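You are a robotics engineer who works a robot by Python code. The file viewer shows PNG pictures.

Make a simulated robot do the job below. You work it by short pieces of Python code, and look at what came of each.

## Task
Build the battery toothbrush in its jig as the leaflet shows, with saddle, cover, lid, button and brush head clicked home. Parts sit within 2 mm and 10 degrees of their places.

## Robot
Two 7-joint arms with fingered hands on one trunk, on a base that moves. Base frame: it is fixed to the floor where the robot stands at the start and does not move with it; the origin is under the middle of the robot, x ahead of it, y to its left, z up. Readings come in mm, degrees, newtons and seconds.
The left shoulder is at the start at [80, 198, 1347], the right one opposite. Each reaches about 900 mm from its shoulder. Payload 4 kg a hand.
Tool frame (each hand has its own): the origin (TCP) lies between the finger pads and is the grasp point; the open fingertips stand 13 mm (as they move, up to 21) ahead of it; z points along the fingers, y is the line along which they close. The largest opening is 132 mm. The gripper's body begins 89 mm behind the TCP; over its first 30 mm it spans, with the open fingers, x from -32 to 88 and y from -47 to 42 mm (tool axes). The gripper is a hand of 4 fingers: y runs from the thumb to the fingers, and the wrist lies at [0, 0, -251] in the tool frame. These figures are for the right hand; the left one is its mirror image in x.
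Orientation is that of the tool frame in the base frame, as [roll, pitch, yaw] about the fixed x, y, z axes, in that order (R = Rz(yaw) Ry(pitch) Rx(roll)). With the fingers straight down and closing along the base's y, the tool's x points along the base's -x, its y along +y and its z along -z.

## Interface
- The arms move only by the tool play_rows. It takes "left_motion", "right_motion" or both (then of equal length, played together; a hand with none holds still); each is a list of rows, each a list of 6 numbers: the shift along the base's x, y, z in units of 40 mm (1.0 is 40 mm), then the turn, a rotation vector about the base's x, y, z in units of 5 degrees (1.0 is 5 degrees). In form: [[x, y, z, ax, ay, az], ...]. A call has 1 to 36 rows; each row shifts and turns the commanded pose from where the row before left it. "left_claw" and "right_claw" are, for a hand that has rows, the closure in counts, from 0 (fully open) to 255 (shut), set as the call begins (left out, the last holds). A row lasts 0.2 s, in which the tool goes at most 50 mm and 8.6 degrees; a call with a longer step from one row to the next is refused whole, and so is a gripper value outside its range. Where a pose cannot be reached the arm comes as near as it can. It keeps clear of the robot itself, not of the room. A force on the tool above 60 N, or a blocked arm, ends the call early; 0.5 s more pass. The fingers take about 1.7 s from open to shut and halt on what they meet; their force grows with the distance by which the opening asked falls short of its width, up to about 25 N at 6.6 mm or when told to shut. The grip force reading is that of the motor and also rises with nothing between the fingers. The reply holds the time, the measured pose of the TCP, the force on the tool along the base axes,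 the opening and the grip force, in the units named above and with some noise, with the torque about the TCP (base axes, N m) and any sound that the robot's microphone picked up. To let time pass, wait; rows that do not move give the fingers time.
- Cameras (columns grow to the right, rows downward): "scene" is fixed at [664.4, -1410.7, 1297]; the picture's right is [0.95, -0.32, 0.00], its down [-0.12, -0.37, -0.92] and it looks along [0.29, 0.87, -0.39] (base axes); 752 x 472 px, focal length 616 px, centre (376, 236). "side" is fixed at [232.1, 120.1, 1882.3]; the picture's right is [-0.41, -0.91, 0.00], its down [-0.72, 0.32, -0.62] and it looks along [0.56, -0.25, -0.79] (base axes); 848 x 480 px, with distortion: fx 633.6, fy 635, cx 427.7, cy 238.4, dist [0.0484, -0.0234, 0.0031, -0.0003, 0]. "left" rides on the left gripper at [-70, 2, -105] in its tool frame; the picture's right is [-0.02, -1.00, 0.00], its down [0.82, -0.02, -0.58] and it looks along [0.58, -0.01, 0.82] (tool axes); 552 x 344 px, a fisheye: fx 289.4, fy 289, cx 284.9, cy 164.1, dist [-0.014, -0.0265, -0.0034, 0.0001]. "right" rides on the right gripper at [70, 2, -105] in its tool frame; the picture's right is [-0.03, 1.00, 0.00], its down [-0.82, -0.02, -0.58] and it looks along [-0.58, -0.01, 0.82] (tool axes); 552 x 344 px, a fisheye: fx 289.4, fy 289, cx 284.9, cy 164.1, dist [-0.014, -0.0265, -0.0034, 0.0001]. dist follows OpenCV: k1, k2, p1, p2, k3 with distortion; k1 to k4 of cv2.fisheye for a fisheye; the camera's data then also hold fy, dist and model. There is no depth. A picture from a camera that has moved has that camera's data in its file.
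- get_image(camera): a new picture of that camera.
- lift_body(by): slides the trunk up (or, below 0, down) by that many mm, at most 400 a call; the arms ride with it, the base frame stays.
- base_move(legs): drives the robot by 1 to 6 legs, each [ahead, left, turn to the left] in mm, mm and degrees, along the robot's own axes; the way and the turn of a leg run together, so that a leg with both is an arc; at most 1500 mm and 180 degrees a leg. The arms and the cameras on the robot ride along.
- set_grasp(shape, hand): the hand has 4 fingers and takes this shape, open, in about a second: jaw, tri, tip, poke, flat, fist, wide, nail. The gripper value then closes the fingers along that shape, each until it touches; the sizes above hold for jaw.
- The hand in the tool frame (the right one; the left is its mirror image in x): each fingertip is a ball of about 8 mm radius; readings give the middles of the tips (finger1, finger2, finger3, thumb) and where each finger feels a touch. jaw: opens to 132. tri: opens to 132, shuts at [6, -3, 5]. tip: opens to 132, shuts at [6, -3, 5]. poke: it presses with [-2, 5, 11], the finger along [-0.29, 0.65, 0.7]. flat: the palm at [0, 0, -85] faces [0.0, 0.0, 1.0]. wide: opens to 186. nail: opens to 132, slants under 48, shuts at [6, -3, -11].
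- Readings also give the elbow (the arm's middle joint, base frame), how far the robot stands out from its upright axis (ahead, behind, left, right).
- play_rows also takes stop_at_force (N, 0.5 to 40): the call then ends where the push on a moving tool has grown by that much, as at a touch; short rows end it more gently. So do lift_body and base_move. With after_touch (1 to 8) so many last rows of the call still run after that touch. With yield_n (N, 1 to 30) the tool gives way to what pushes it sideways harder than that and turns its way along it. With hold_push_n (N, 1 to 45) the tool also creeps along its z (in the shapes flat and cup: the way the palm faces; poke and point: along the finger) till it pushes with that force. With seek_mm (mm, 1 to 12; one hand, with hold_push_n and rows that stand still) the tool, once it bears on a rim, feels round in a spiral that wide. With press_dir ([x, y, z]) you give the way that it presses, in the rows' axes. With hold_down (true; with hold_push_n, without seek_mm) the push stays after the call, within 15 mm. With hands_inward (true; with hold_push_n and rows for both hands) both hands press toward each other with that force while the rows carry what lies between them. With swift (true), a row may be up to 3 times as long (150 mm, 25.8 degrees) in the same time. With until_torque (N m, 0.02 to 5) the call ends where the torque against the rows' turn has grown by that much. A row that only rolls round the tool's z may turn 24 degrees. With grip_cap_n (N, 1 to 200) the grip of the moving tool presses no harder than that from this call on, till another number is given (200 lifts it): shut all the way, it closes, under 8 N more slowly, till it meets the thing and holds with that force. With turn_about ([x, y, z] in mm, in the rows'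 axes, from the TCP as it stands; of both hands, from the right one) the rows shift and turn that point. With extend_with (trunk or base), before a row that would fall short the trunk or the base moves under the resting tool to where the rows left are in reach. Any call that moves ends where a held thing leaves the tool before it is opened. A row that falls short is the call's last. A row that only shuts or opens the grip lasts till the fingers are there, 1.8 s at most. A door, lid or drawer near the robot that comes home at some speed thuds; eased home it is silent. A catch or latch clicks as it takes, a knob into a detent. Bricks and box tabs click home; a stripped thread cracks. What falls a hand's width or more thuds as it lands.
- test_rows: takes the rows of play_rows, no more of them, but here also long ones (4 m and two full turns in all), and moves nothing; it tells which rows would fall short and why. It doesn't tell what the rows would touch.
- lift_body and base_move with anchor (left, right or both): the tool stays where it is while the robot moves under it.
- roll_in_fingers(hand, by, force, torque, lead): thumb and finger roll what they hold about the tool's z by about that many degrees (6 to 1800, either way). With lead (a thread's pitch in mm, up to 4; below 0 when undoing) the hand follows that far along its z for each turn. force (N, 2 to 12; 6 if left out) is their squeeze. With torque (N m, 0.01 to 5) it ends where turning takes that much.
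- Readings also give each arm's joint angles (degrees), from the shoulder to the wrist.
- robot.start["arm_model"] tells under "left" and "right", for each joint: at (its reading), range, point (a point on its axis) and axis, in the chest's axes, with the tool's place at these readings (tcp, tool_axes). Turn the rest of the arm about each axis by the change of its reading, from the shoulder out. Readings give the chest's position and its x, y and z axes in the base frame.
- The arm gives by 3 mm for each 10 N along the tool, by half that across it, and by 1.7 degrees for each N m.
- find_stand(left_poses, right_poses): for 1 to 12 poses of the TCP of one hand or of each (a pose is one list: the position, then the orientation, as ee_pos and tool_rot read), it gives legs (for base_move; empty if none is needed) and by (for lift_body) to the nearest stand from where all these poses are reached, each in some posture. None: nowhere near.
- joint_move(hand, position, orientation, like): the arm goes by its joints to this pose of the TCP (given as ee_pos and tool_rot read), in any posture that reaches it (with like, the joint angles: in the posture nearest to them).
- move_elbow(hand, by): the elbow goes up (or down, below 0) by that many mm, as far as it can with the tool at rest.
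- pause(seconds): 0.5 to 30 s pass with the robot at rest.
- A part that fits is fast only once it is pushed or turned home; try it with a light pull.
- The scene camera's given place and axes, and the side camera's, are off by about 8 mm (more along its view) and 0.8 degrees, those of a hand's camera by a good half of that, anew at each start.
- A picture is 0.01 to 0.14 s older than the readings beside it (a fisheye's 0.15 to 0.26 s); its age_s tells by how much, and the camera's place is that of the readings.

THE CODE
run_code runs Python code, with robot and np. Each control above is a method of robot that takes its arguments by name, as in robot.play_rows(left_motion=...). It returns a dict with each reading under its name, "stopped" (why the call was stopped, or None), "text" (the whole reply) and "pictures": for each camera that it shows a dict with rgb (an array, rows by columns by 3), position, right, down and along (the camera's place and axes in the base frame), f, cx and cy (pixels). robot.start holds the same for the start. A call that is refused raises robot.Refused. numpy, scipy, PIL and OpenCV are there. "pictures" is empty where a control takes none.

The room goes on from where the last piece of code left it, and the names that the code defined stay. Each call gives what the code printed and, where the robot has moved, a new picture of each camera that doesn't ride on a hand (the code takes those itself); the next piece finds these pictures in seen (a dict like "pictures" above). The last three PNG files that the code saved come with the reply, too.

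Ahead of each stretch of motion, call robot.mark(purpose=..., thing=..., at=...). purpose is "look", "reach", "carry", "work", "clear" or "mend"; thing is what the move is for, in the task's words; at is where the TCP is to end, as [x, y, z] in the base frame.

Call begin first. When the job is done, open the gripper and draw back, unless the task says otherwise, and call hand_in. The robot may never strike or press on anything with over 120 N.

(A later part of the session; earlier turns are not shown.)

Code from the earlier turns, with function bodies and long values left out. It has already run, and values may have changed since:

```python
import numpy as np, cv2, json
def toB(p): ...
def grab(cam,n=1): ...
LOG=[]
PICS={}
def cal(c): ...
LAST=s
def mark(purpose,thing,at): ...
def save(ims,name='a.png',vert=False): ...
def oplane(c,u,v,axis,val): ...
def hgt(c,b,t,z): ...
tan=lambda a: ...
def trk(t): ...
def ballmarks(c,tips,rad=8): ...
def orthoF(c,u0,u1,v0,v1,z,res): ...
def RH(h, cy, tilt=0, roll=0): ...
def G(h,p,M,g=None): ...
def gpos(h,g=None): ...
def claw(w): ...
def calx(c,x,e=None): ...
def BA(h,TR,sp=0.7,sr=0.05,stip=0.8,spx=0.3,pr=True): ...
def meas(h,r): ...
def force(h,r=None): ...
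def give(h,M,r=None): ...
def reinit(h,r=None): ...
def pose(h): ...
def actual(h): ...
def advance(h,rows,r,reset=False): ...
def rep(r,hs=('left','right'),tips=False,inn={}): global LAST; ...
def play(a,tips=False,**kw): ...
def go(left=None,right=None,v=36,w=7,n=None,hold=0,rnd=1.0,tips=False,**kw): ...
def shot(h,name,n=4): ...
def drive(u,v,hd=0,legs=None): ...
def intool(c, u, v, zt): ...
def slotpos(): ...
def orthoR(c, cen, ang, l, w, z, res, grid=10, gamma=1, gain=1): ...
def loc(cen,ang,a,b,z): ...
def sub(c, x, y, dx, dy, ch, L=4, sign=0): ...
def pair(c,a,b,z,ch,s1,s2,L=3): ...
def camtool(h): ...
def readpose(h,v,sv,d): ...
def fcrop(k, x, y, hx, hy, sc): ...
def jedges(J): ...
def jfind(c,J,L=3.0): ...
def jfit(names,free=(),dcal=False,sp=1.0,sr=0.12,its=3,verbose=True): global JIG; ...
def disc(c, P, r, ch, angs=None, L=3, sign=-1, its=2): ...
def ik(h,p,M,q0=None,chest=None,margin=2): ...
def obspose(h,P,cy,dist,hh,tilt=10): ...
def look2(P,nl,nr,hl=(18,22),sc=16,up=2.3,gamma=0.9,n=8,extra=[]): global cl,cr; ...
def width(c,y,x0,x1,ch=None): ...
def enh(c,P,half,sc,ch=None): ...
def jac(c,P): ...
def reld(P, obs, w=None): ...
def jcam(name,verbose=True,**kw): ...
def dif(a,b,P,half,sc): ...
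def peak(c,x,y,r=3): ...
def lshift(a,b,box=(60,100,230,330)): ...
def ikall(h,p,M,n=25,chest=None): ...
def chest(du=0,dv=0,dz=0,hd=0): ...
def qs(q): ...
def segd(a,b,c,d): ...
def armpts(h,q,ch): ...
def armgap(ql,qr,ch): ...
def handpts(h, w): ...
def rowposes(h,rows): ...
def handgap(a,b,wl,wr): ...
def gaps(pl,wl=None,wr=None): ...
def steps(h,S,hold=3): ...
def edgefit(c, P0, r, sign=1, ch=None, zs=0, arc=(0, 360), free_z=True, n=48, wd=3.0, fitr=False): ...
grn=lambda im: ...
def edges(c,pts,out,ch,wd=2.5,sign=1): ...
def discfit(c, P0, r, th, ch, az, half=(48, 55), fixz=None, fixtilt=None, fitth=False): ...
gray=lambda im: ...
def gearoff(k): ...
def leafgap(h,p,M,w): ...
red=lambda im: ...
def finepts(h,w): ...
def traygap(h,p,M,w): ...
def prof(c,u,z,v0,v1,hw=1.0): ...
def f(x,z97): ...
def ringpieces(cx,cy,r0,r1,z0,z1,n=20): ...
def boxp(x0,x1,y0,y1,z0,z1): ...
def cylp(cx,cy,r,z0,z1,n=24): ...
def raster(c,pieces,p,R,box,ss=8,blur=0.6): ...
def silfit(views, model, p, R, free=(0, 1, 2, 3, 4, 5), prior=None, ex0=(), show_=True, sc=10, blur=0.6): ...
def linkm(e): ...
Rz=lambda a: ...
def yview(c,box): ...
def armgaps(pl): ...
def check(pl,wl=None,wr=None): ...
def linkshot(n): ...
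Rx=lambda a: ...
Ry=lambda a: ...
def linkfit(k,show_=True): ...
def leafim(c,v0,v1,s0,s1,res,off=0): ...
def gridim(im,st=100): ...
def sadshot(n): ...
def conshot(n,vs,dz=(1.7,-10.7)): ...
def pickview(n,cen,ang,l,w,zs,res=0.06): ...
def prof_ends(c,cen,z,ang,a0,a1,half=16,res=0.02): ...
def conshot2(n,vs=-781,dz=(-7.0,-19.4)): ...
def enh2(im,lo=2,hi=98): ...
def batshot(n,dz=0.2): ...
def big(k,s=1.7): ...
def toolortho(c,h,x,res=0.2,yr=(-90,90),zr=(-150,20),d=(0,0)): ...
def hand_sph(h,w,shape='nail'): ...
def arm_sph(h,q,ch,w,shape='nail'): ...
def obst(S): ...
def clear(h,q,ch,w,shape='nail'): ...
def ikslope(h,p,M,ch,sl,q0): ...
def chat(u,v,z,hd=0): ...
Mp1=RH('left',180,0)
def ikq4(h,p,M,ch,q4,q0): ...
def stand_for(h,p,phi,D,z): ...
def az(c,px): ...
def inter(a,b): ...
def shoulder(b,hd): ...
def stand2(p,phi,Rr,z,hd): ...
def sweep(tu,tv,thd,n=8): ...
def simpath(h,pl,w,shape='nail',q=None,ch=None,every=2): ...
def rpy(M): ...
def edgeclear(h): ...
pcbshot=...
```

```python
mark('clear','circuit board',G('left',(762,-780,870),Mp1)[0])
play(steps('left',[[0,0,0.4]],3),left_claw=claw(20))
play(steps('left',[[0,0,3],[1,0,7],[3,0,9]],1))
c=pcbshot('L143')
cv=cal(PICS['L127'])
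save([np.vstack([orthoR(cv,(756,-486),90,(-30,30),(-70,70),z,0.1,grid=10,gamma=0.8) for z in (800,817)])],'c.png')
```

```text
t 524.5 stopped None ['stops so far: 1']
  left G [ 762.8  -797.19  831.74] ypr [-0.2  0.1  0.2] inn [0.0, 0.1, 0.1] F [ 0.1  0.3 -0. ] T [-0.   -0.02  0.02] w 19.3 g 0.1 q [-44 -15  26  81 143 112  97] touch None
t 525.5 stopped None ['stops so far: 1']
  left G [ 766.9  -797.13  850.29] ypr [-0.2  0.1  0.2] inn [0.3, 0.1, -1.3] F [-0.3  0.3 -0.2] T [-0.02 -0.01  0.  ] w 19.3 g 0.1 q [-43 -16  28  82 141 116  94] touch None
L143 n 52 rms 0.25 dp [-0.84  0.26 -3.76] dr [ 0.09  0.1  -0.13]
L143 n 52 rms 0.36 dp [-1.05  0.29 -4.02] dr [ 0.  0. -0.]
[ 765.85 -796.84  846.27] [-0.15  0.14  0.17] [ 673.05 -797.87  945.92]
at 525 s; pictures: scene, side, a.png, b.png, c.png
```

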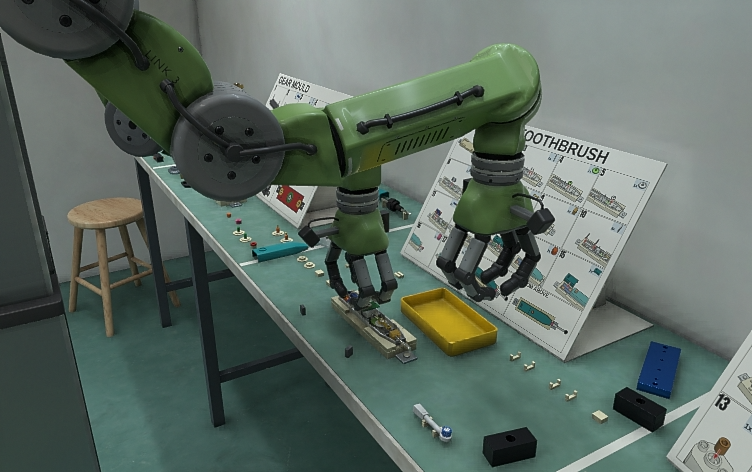

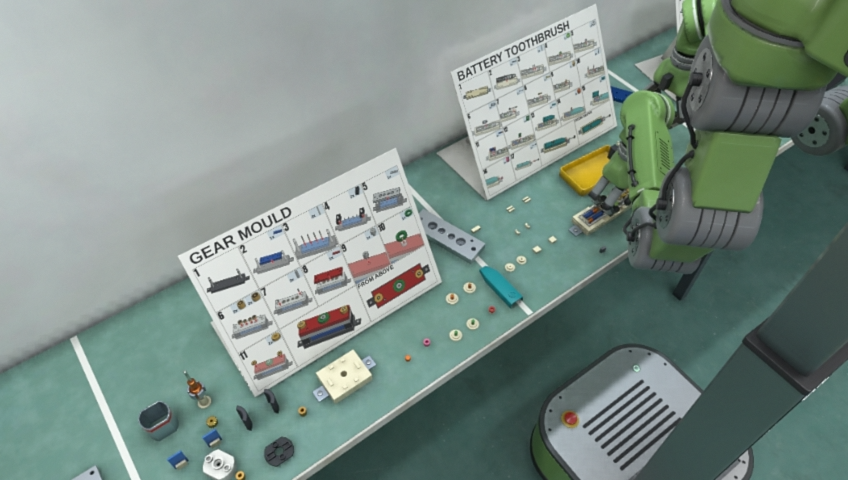

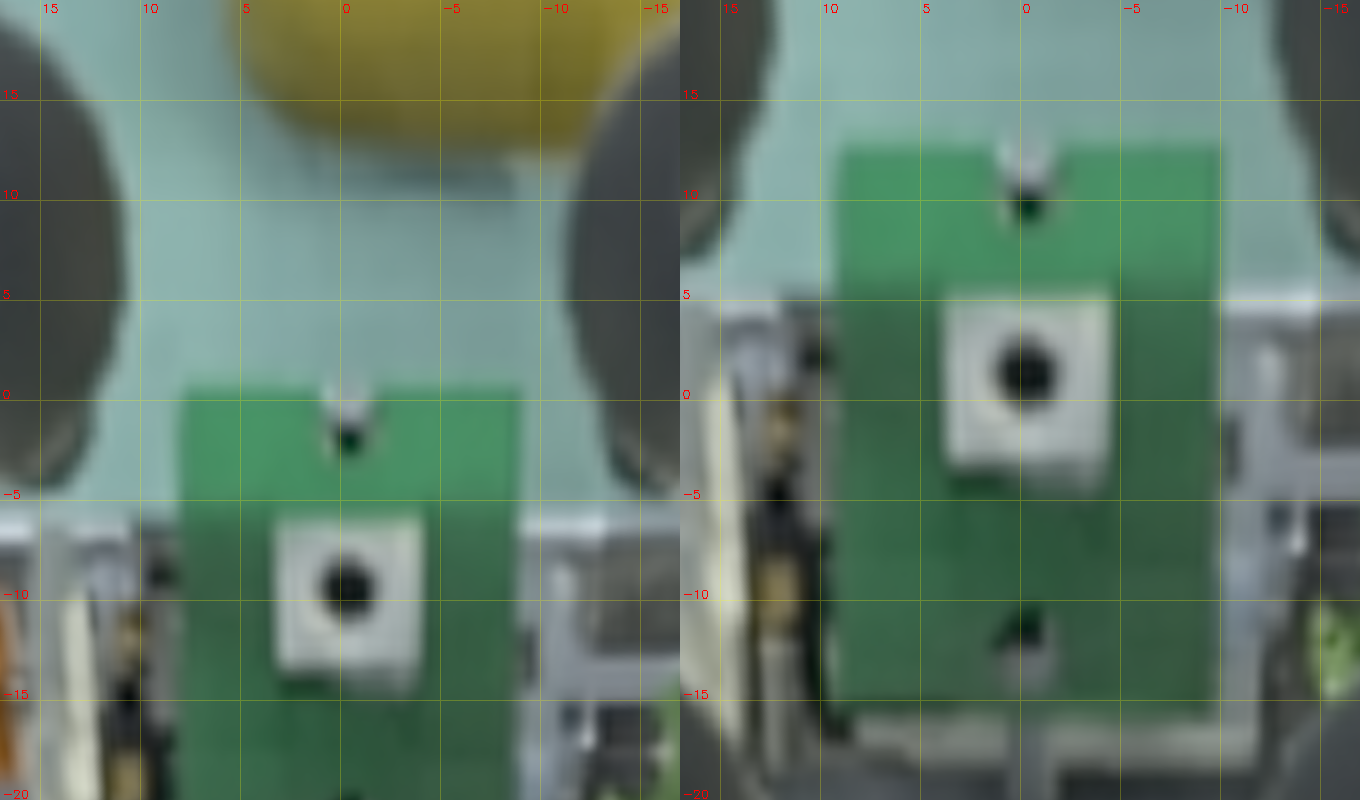

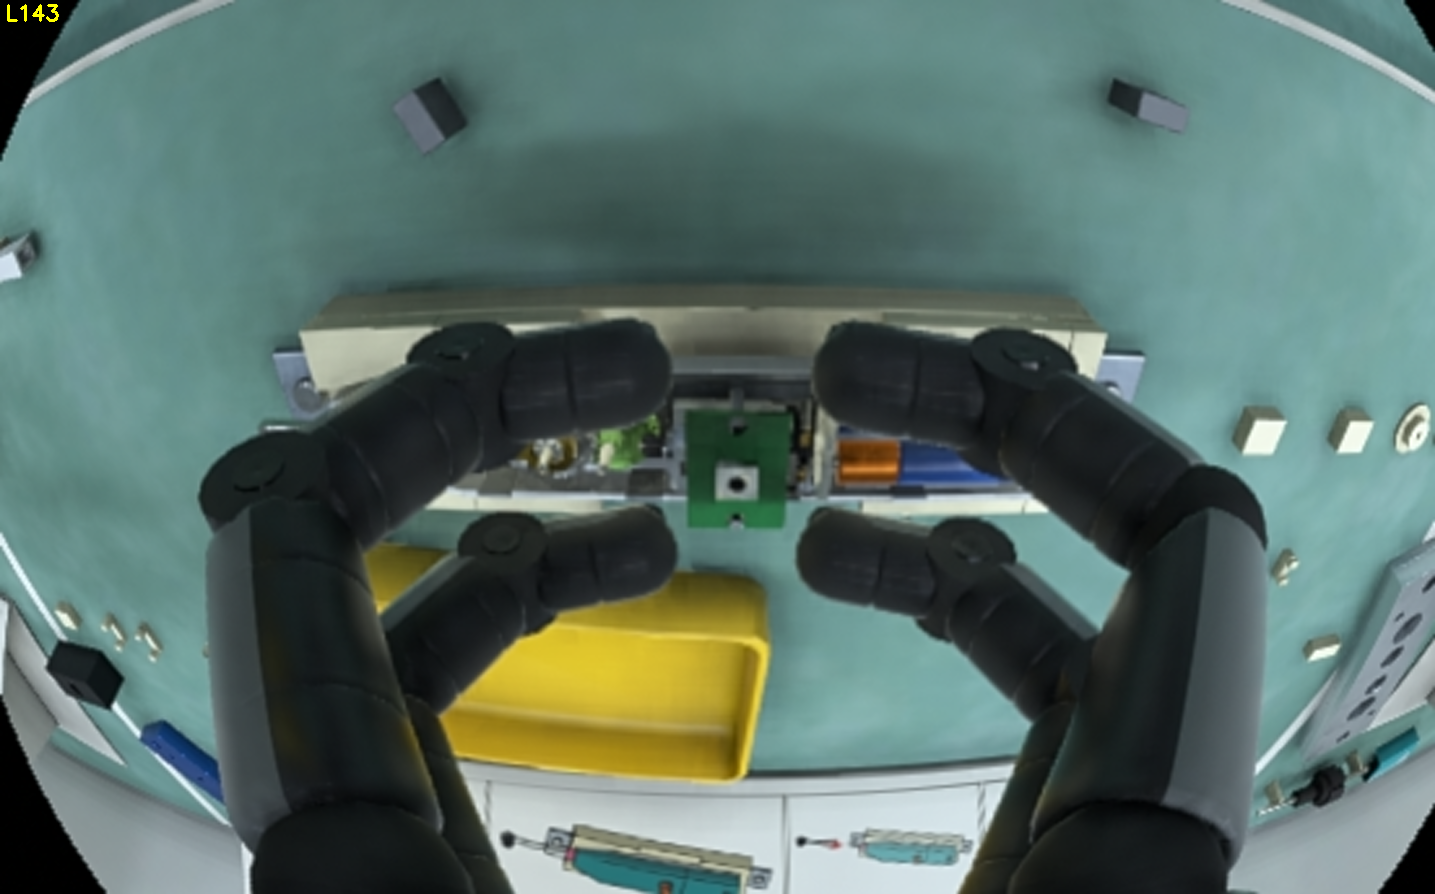

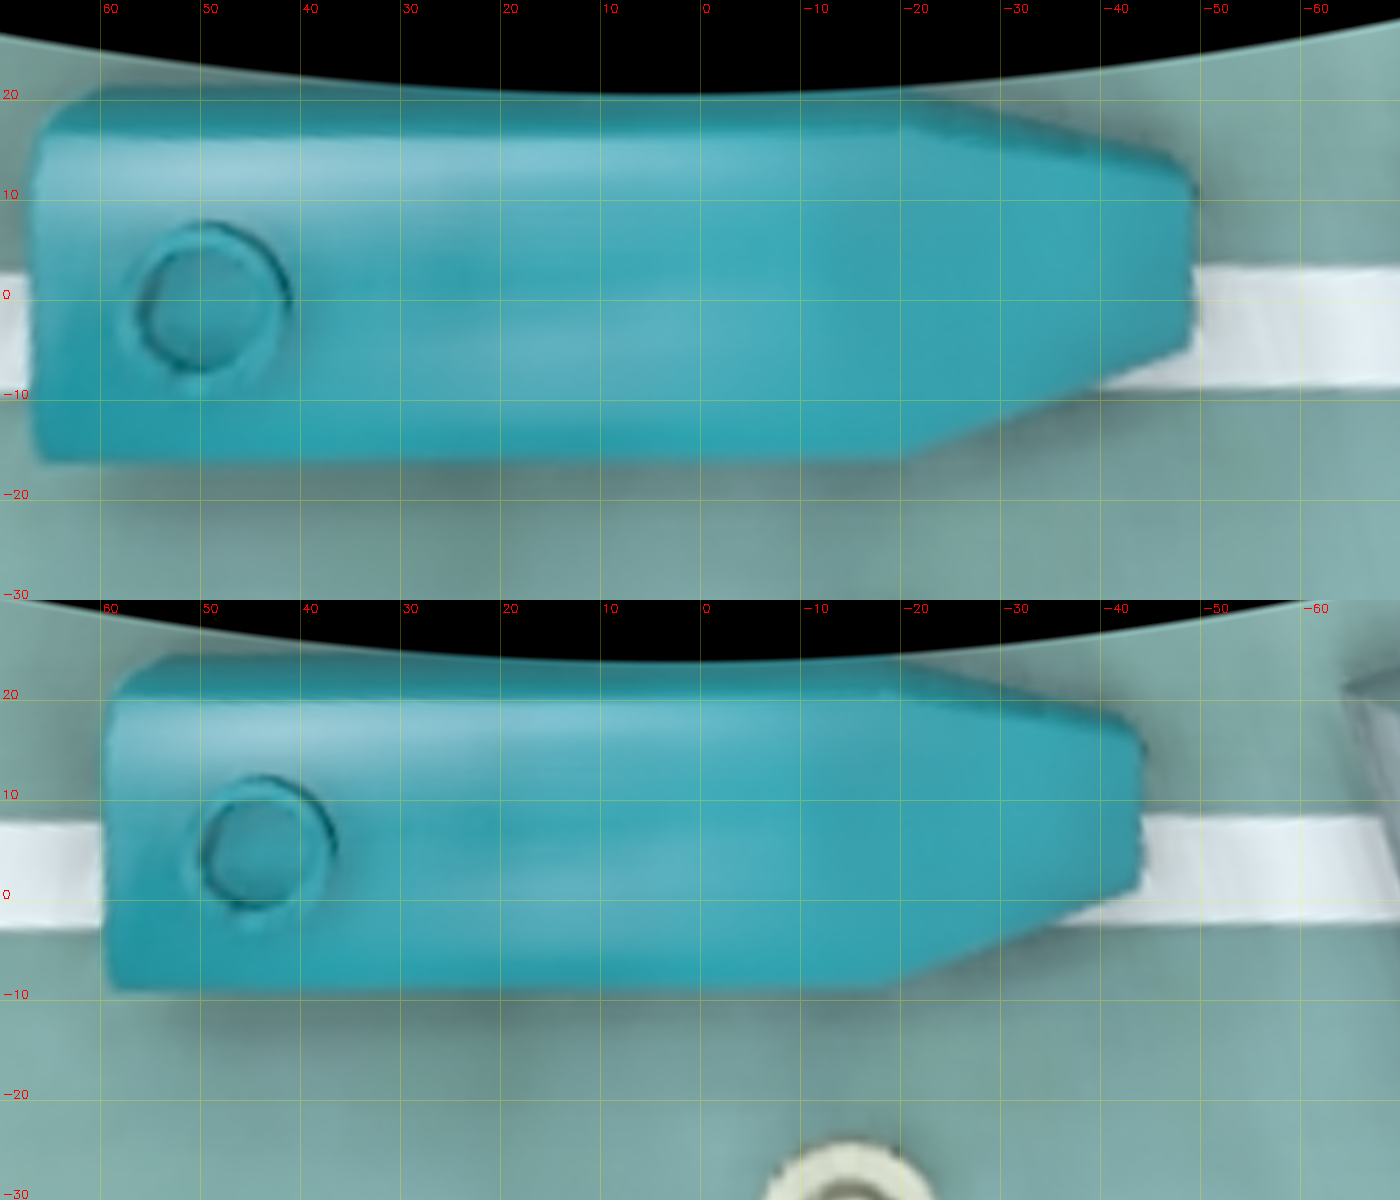

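```python
import inspect
print(list(PICS.keys()))
s=grab('side',4);PICS['S_now']=s
sc=grab('scene',4);PICS['SC_now']=sc
save([big('S_now',1.5)],'a.png');save([big('L143',2)],'b.png')
```

```text
['R0', 'L0', 'L1', 'R1', 'L2', 'R2', 'R3', 'R3b', 'R4', 'R5', 'R6', 'R7', 'R8', 'R9', 'R10', 'R11', 'L3', 'L4', 'L5', 'L6', 'L7', 'L8', 'R12', 'R13', 'R14', 'L9', 'L10', 'R15', 'L11', 'R16', 'L12', 'R17', 'LF1', 'RF1', 'LF2', 'RF2', 'L13', 'R18', 'L14', 'L15', 'L16', 'L17', 'L18', 'L19', 'L20', 'L21', 'L22', 'L23', 'R19', 'L24', 'R20', 'L25', 'R21', 'L26', 'R22', 'L27', 'R23', 'L28', 'R24', 'L29', 'L30', 'R25', 'L31', 'L32', 'L33', 'R26', 'L34', 'R27', 'L35', 'R28', 'L36', 'R29', 'L37', 'R30', 'L38', 'R31', 'L39', 'R32', 'L40', 'R33', 'L41', 'R34', 'L42', 'R35', 'L43', 'R36', 'L44', 'R37', 'L45', 'R38', 'L46', 'R39', 'L47', 'L48', 'L49', 'R40', 'L50', 'R41', 'L51', 'R42', 'L52', 'R43', 'L53', 'R44', 'L54', 'R45', 'L55', 'R46', 'L56', 'R47', 'L57', 'L58', 'L59', 'L60', 'R48', 'L61', 'R49', 'L62', 'R50', 'L63', 'R51', 'L64', 'R52', 'L65', 'R53', 'R54', 'L66', 'L67', 'L68', 'L69', 'L70', 'L71', 'L72', 'R55', 'L73', 'L74', 'R56', 'L75', 'R57', 'R58', 'R59', 'R60', 'R61', 'R62', 'R63', 'L76', 'R64', 'L77', 'R65', 'L78', 'L79', 'R66', 'L80', 'L81', 'L82', 'L83', 'R67', 'L84', 'R68', 'L85', 'R69', 'L86', 'R70', 'L87', 'R71', 'R72', 'L88', 'R73', 'R74', 'R75', 'R76', 'R77', 'R78', 'R79', 'L89', 'R80', 'R81', 'L90', 'R82', 'L91', 'R83', 'L92', 'R84', 'L93', 'L94', 'L95', 'L96', 'L97', 'R85', 'L98', 'R86', 'R87', 'R88', 'R89', 'R90', 'R91', 'R92', 'R93', 'R94', 'R95', 'R96', 'R97', 'R98', 'R99', 'L99', 'R100', 'R101', 'R102', 'R103', 'R104', 'L100', 'R105', 'L101', 'R106', 'L102', 'L103', 'L104', 'L105', 'L106', 'L107', 'L108', 'L109', 'L110', 'L111', 'L112', 'L113', 'L114', 'L115', 'L116',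 'L117', 'L118', 'L119', 'L120', 'L121', 'L122', 'L123', 'L124', 'L125', 'L126', 'L127', 'R107', 'R108', 'R109', 'R110', 'R111', 'R112', 'R113', 'R114', 'R115', 'R116', 'R117', 'R118', 'R119', 'R120', 'R121', 'R122', 'L128', 'L129', 'L130', 'L131', 'L132', 'L133', 'L134', 'L135', 'L136', 'L137', 'L138', 'L139', 'L140', 'L141', 'L142', 'L143']
at 525 s; pictures: a.png, b.png
```

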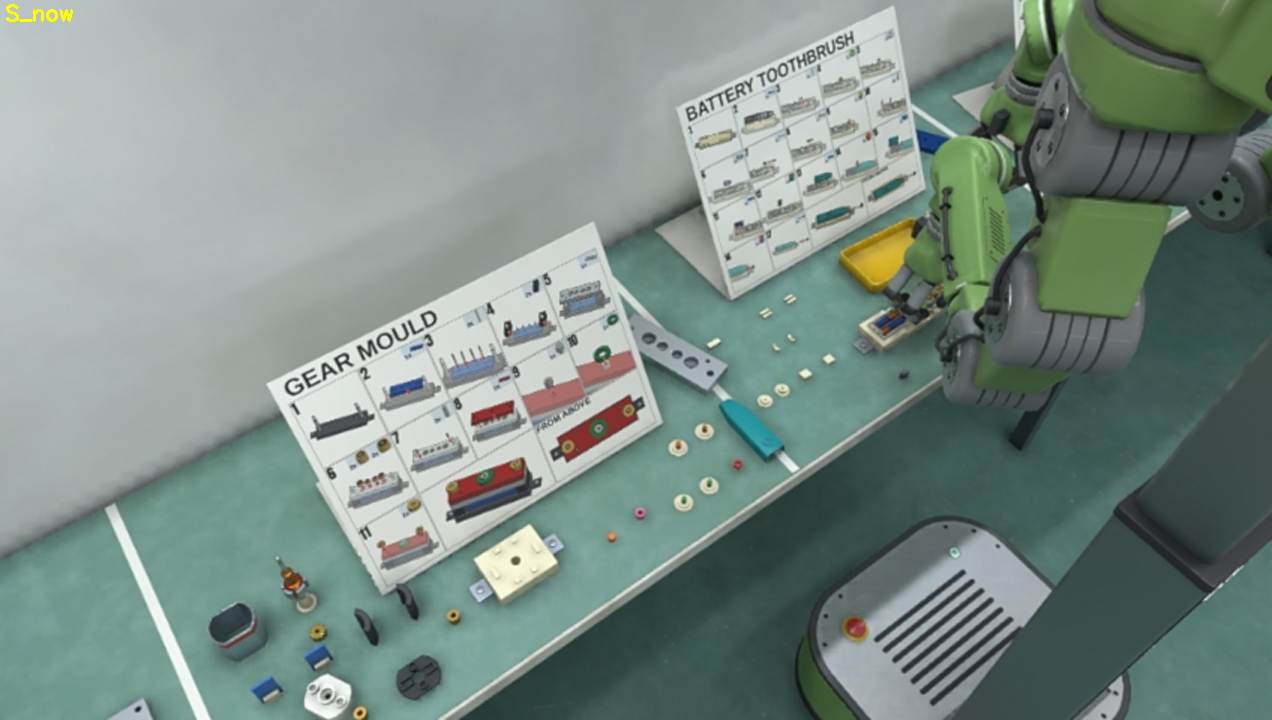

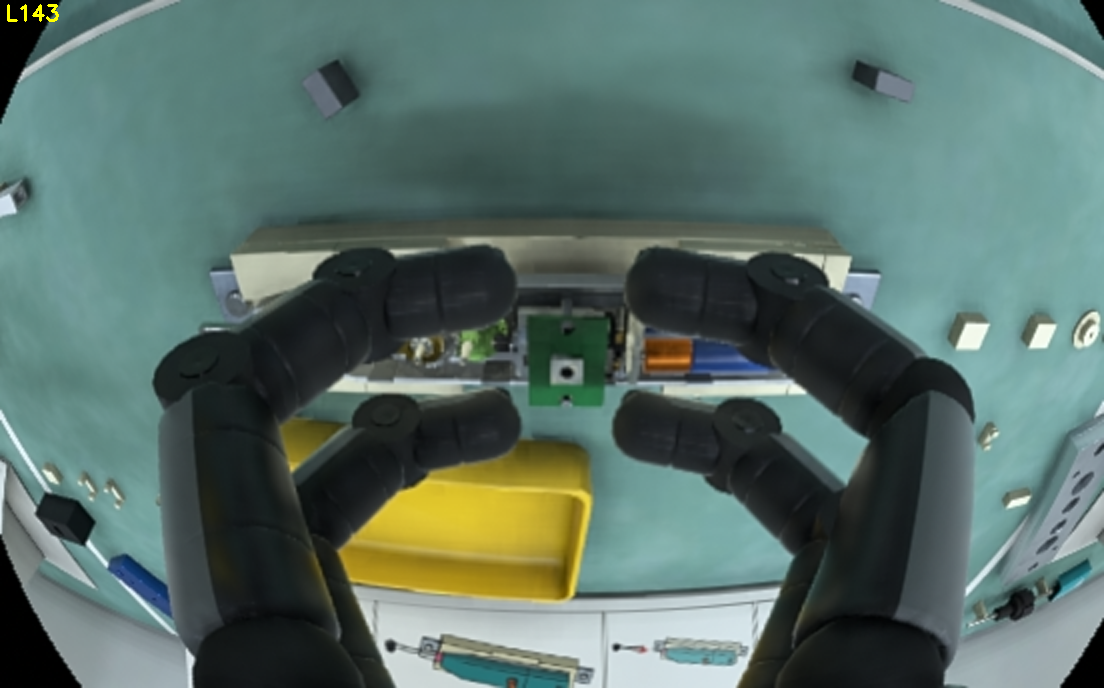

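```python
ims=[]
for k in ['LF1','LF2','RF1','RF2']:
    c=cal(PICS[k]);ims.append(leafim(c,-606,-1029,0,150,0.28))
save(ims[:2],'a.png',vert=True);save(ims[2:],'b.png',vert=True)
```

```text
at 525 s; pictures: a.png, b.png
```

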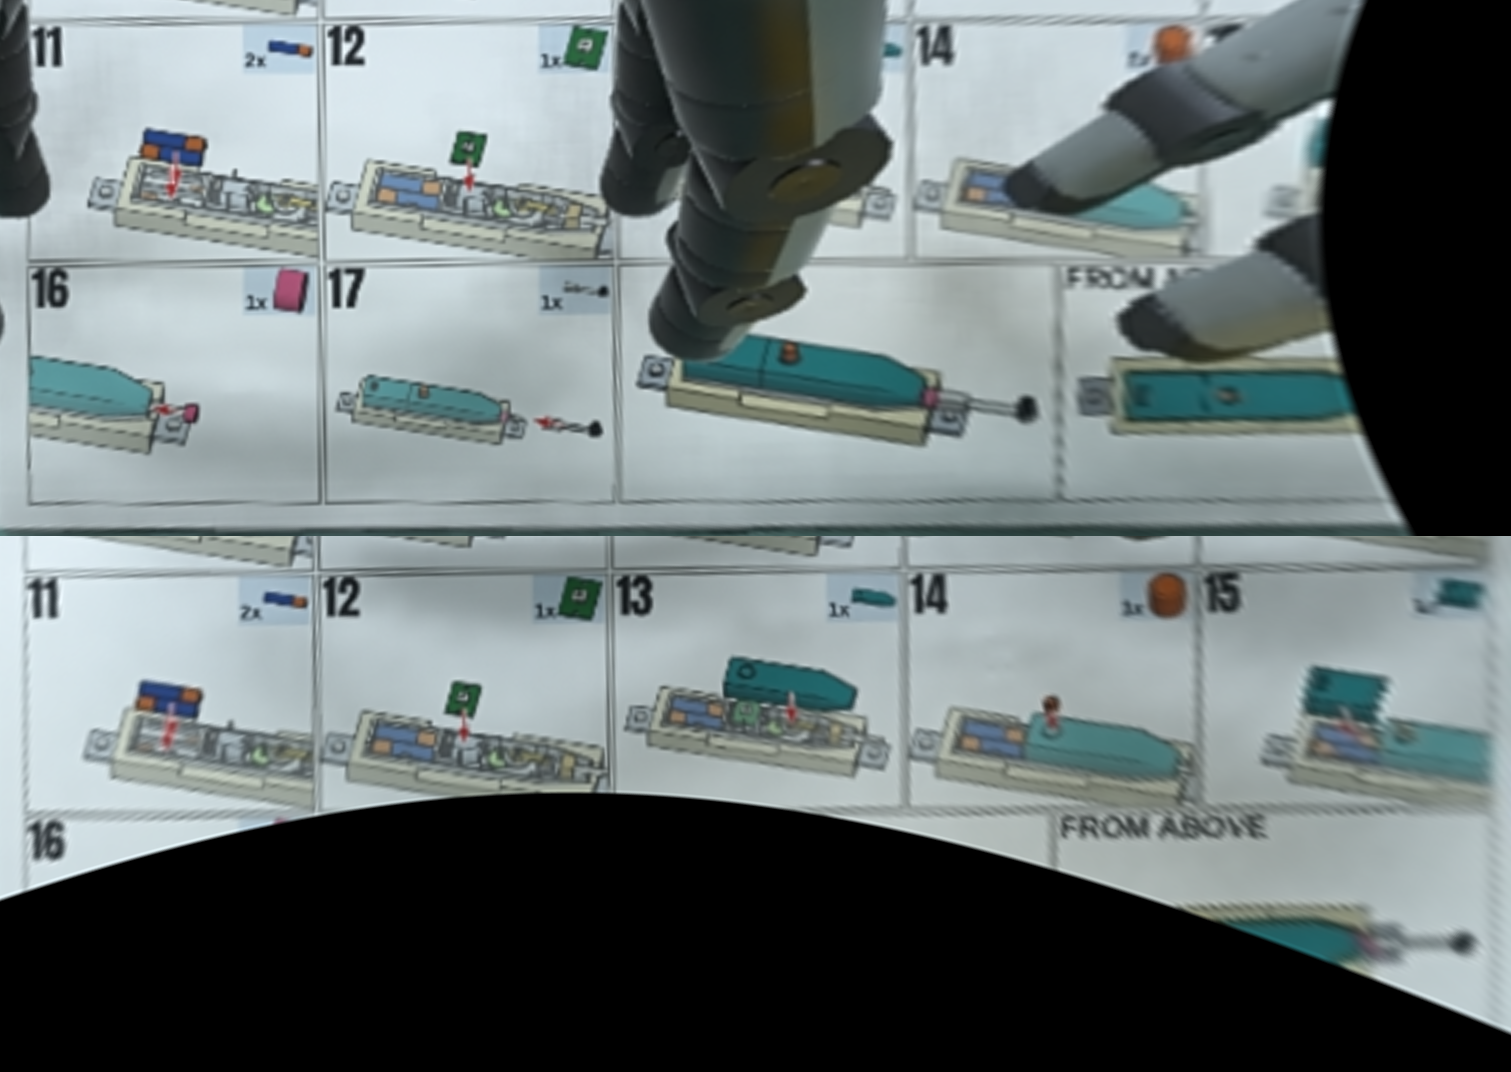

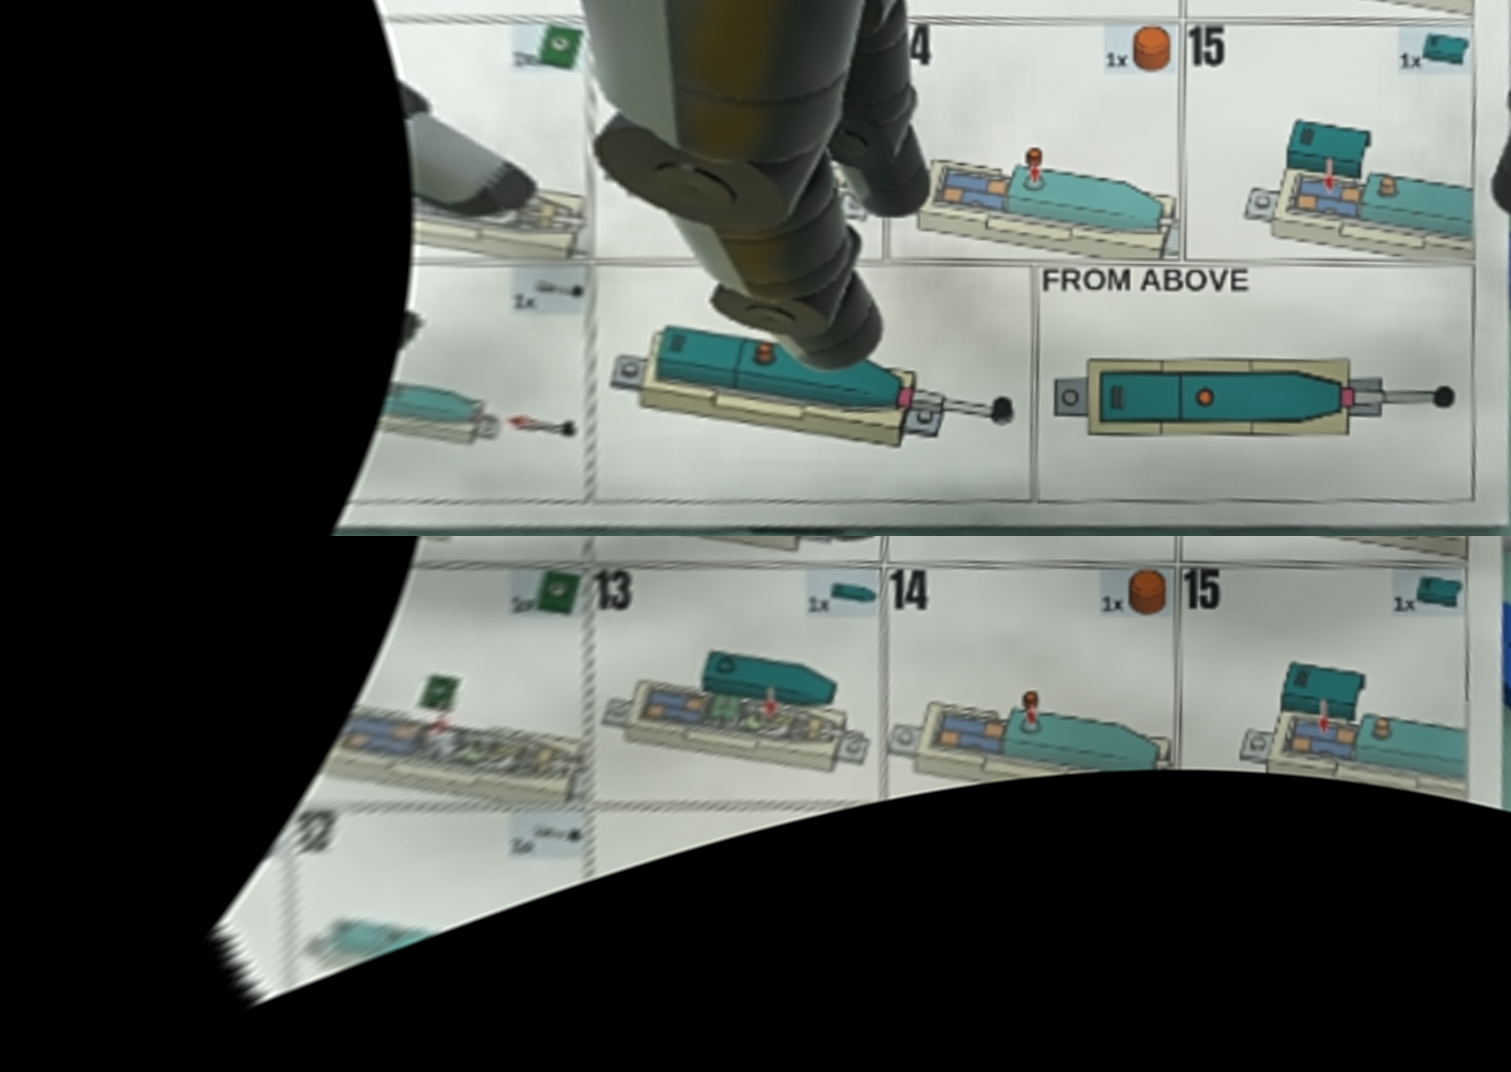

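```python
c=cal(PICS['S_now']) if 'cam' in PICS['S_now'] else PICS['S_now']
save([orthoR(c,(0,0),0,(660,860),(-680,-200),z,0.33,grid=20,gamma=0.9) for z in (806,)],'a.png')
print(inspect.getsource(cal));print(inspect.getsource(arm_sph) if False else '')
print(LAST['left_fingertips'],LAST['left_width'])
```

```text
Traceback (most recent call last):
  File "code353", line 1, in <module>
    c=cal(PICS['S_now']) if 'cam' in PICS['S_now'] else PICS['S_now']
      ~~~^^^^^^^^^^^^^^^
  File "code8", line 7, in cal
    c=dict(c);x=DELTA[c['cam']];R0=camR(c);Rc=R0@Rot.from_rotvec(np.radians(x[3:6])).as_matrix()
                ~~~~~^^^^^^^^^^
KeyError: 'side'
at 525 s; pictures: none, as the robot has not moved
```

```python
c=PICS['S_now']
save([orthoR(c,(0,0),0,(660,860),(-680,-200),z,0.33,grid=20,gamma=0.9) for z in (806,)],'a.png')
print(LAST['left_fingertips'],LAST['left_width'])
# stored hand pictures whose cameras were near the cover
for k,v in PICS.items():
    if k[0]=='L' and 'position' in v:
        p=toB(v['position'])
        if abs(p[1]+481)<140 and p[0]<900: print(k,p.round())
```

```text
[[-18.4, 18.2, -11.2], [18.0, 18.4, -11.2], [17.8, -18.2, -11.8], [-19.2, -18.4, -11.2]] 19.3
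L8 [ 766. -570. 1072.]
L9 [ 766. -570. 1072.]
L13 [ 776. -487.  957.]
L14 [ 773. -476.  920.]
L15 [ 771. -476.  901.]
L16 [ 771. -476.  901.]
L17 [ 771. -476.  915.]
L18 [ 771. -451.  864.]
L19 [ 772. -452.  847.]
L20 [ 770. -452.  847.]
L21 [ 771. -452.  849.]
L22 [ 770. -452.  865.]
L30 [ 772. -420.  862.]
L31 [ 769. -422.  847.]
L32 [ 770. -421.  866.]
L43 [ 780. -449.  835.]
L44 [ 780. -449.  828.]
L45 [ 781. -449.  828.]
L46 [ 782. -475.  888.]
L47 [ 782. -473.  889.]
L48 [ 782. -473.  889.]
L49 [ 783. -473.  902.]
L56 [ 773. -531.  910.]
L57 [ 773. -531.  896.]
L58 [ 773. -531.  896.]
L59 [ 773. -531.  909.]
L76 [ 774. -458.  956.]
L77 [ 775. -435.  956.]
L78 [ 775. -435.  956.]
L79 [ 769. -591.  917.]
L80 [ 770. -592.  905.]
L81 [ 770. -592.  905.]
L82 [ 770. -594.  918.]
L87 [ 830. -559.  924.]
L88 [ 830. -559.  924.]
L89 [ 830. -559.  910.]
L90 [ 830. -559.  909.]
L91 [ 830. -559.  919.]
L127 [ 756. -439.  961.]
at 525 s; pictures: a.png
```

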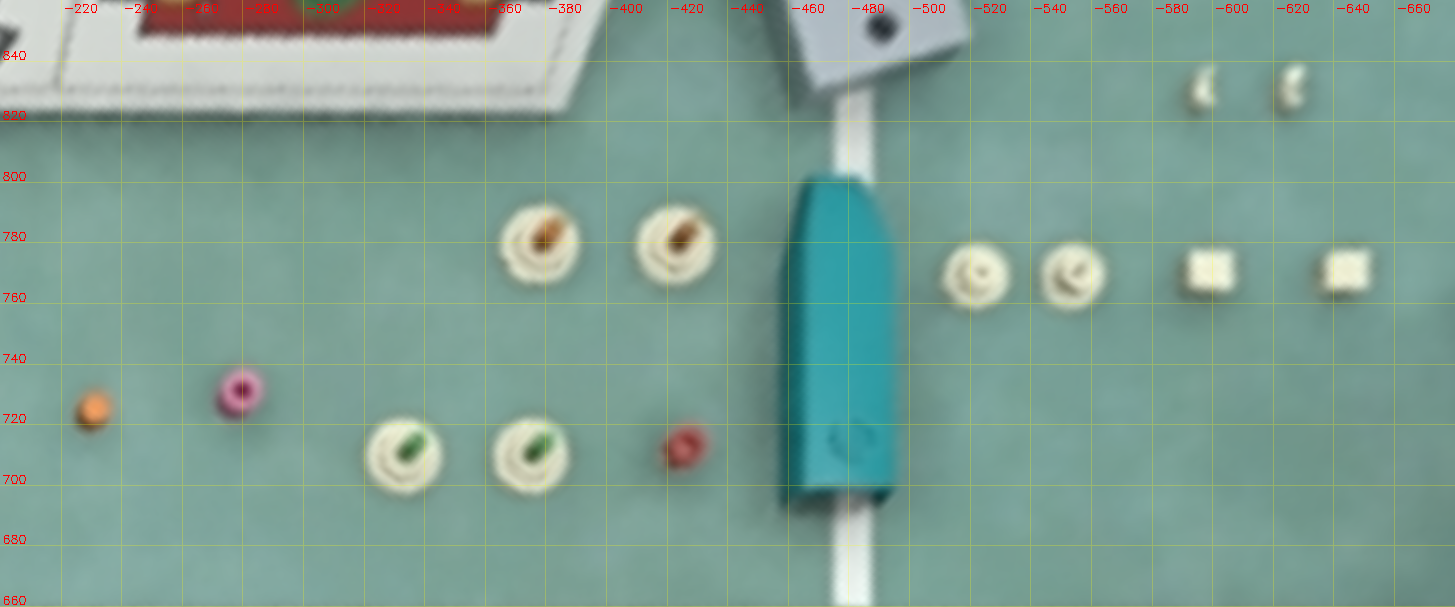

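```python
save([big('L13',1.4),big('L127',1.4)],'a.png');save([big('L22',1.4),big('L59',1.4)],'b.png')
c=cal(PICS['L13']);c2=cal(PICS['L127'])
save([orthoR(cc,(0,0),0,(680,815),(-565,-400),z,0.22,grid=10,gamma=0.9) for cc,z in ((c,817),(c2,817))],'c.png')
import linecache
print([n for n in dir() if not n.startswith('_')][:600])
```

```text
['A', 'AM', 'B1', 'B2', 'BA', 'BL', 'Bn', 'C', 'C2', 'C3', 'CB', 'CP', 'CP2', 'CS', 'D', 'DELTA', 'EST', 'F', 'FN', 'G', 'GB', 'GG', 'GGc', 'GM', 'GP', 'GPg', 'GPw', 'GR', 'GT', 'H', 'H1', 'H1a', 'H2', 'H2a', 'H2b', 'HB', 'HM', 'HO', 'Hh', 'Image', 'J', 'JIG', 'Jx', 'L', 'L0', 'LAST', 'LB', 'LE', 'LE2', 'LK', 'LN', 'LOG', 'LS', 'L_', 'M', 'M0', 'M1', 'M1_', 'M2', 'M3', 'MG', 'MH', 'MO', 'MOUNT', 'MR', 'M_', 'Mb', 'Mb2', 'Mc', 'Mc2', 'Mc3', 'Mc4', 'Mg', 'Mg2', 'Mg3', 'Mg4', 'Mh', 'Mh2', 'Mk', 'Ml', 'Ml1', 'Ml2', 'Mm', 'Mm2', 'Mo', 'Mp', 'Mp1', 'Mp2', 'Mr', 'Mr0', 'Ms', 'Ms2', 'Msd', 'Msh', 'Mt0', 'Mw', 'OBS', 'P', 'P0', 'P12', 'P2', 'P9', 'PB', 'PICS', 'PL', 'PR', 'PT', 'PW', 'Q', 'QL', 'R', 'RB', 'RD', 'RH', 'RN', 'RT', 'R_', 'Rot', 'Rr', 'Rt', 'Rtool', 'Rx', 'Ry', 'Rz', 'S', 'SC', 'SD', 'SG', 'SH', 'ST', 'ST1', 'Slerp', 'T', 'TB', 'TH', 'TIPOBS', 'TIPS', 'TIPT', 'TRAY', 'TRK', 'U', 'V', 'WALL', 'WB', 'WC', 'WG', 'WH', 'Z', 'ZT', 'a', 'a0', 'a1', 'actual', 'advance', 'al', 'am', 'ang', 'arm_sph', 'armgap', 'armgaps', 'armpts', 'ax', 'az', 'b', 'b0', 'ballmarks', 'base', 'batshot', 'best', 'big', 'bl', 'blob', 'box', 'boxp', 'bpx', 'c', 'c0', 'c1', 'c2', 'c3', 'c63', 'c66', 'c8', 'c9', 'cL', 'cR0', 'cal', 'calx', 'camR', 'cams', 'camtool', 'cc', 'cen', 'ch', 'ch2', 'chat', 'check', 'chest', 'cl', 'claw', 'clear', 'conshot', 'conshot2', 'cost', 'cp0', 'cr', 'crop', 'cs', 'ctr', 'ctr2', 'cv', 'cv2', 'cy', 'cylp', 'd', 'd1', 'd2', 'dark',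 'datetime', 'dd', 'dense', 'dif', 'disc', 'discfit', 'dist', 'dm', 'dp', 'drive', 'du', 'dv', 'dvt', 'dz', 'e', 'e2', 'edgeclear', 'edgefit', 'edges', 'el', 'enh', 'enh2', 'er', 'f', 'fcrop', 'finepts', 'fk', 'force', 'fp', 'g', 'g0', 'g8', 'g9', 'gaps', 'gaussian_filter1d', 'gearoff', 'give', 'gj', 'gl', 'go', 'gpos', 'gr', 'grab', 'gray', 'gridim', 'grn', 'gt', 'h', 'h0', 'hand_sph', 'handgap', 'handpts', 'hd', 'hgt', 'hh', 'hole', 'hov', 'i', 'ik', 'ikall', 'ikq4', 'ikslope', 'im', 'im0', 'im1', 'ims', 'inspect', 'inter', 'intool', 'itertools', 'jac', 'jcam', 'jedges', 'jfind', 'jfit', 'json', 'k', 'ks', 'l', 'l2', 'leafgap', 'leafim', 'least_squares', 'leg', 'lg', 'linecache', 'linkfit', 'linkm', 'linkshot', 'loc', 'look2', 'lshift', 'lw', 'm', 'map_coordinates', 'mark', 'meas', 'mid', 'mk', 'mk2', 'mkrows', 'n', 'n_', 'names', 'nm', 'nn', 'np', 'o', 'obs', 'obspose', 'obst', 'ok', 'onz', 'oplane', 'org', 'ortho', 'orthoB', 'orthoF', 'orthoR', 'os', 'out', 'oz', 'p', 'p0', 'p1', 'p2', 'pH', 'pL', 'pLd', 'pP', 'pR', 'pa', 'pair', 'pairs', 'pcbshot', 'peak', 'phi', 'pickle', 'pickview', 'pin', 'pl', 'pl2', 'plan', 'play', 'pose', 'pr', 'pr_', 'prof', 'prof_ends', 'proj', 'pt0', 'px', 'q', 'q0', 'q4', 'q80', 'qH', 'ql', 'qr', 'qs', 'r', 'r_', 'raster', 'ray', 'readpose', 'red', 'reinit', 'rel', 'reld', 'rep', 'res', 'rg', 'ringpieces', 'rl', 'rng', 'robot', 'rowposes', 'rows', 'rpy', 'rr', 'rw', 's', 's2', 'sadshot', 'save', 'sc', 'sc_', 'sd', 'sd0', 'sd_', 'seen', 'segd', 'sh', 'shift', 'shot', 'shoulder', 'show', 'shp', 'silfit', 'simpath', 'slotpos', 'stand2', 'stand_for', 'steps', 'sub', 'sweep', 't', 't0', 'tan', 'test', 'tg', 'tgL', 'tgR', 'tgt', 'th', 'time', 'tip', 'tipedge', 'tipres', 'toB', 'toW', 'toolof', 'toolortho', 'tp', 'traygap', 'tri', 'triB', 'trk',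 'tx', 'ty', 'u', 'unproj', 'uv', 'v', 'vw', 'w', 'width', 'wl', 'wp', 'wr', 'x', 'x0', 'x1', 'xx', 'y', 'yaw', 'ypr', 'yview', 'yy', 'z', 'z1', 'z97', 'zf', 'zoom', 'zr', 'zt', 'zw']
at 525 s; pictures: a.png, b.png, c.png
```

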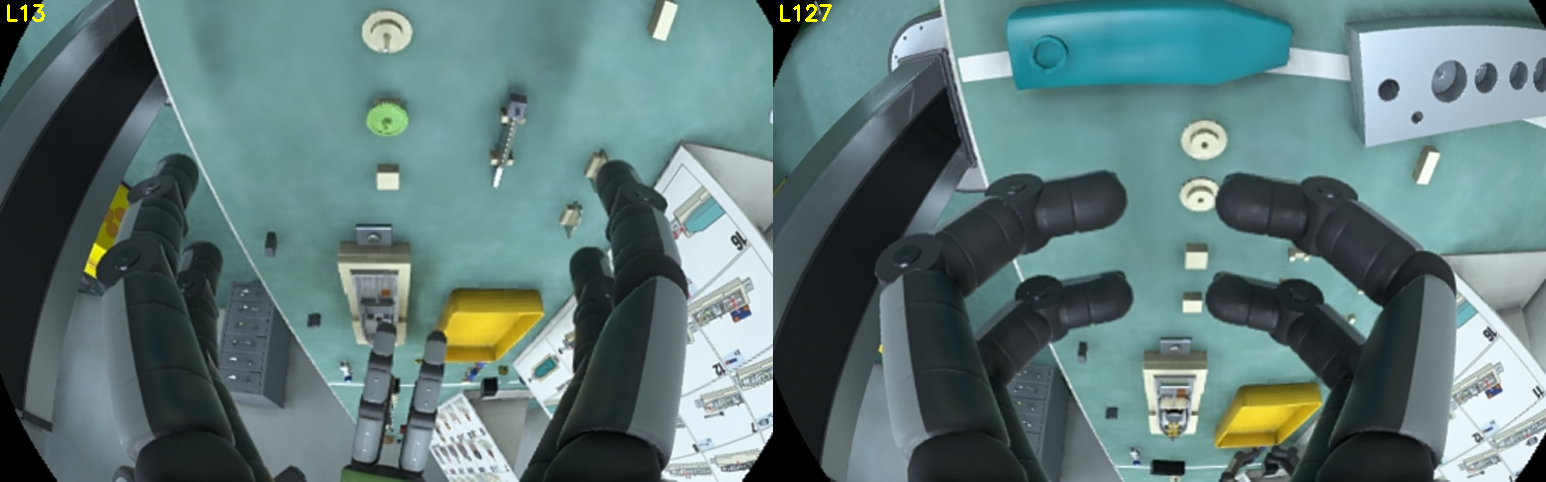

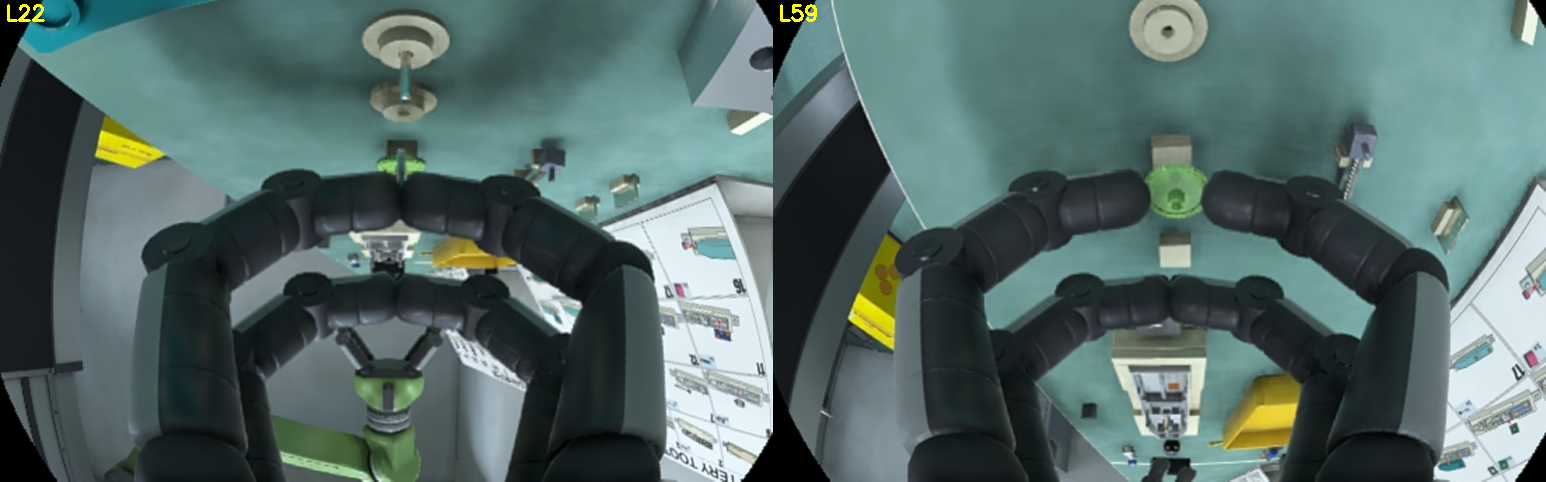

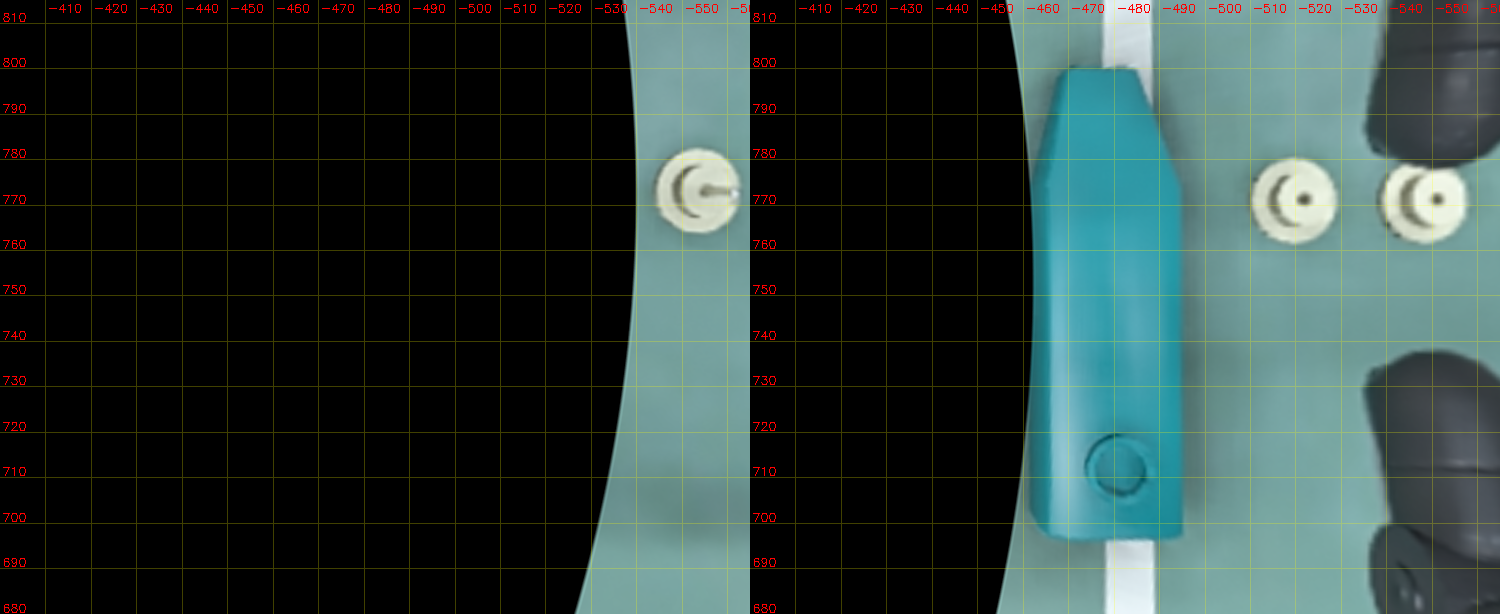

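```python
for i,l in enumerate(LOG):
    for h in('left','right'):
        if l.get(h+'_shape')=='jaw' and 25<l[h+'_width']<50 and i<80: print(i,h,l['time'],l[h+'_width'],l[h+'_fingertips'],l.get(h+'_touch'))
save([big('R4',1.4),big('R7',1.4)],'a.png');save([big('L4',1.4),big('L7',1.4)],'b.png')
```

```text
at 525 s; pictures: a.png, b.png
```

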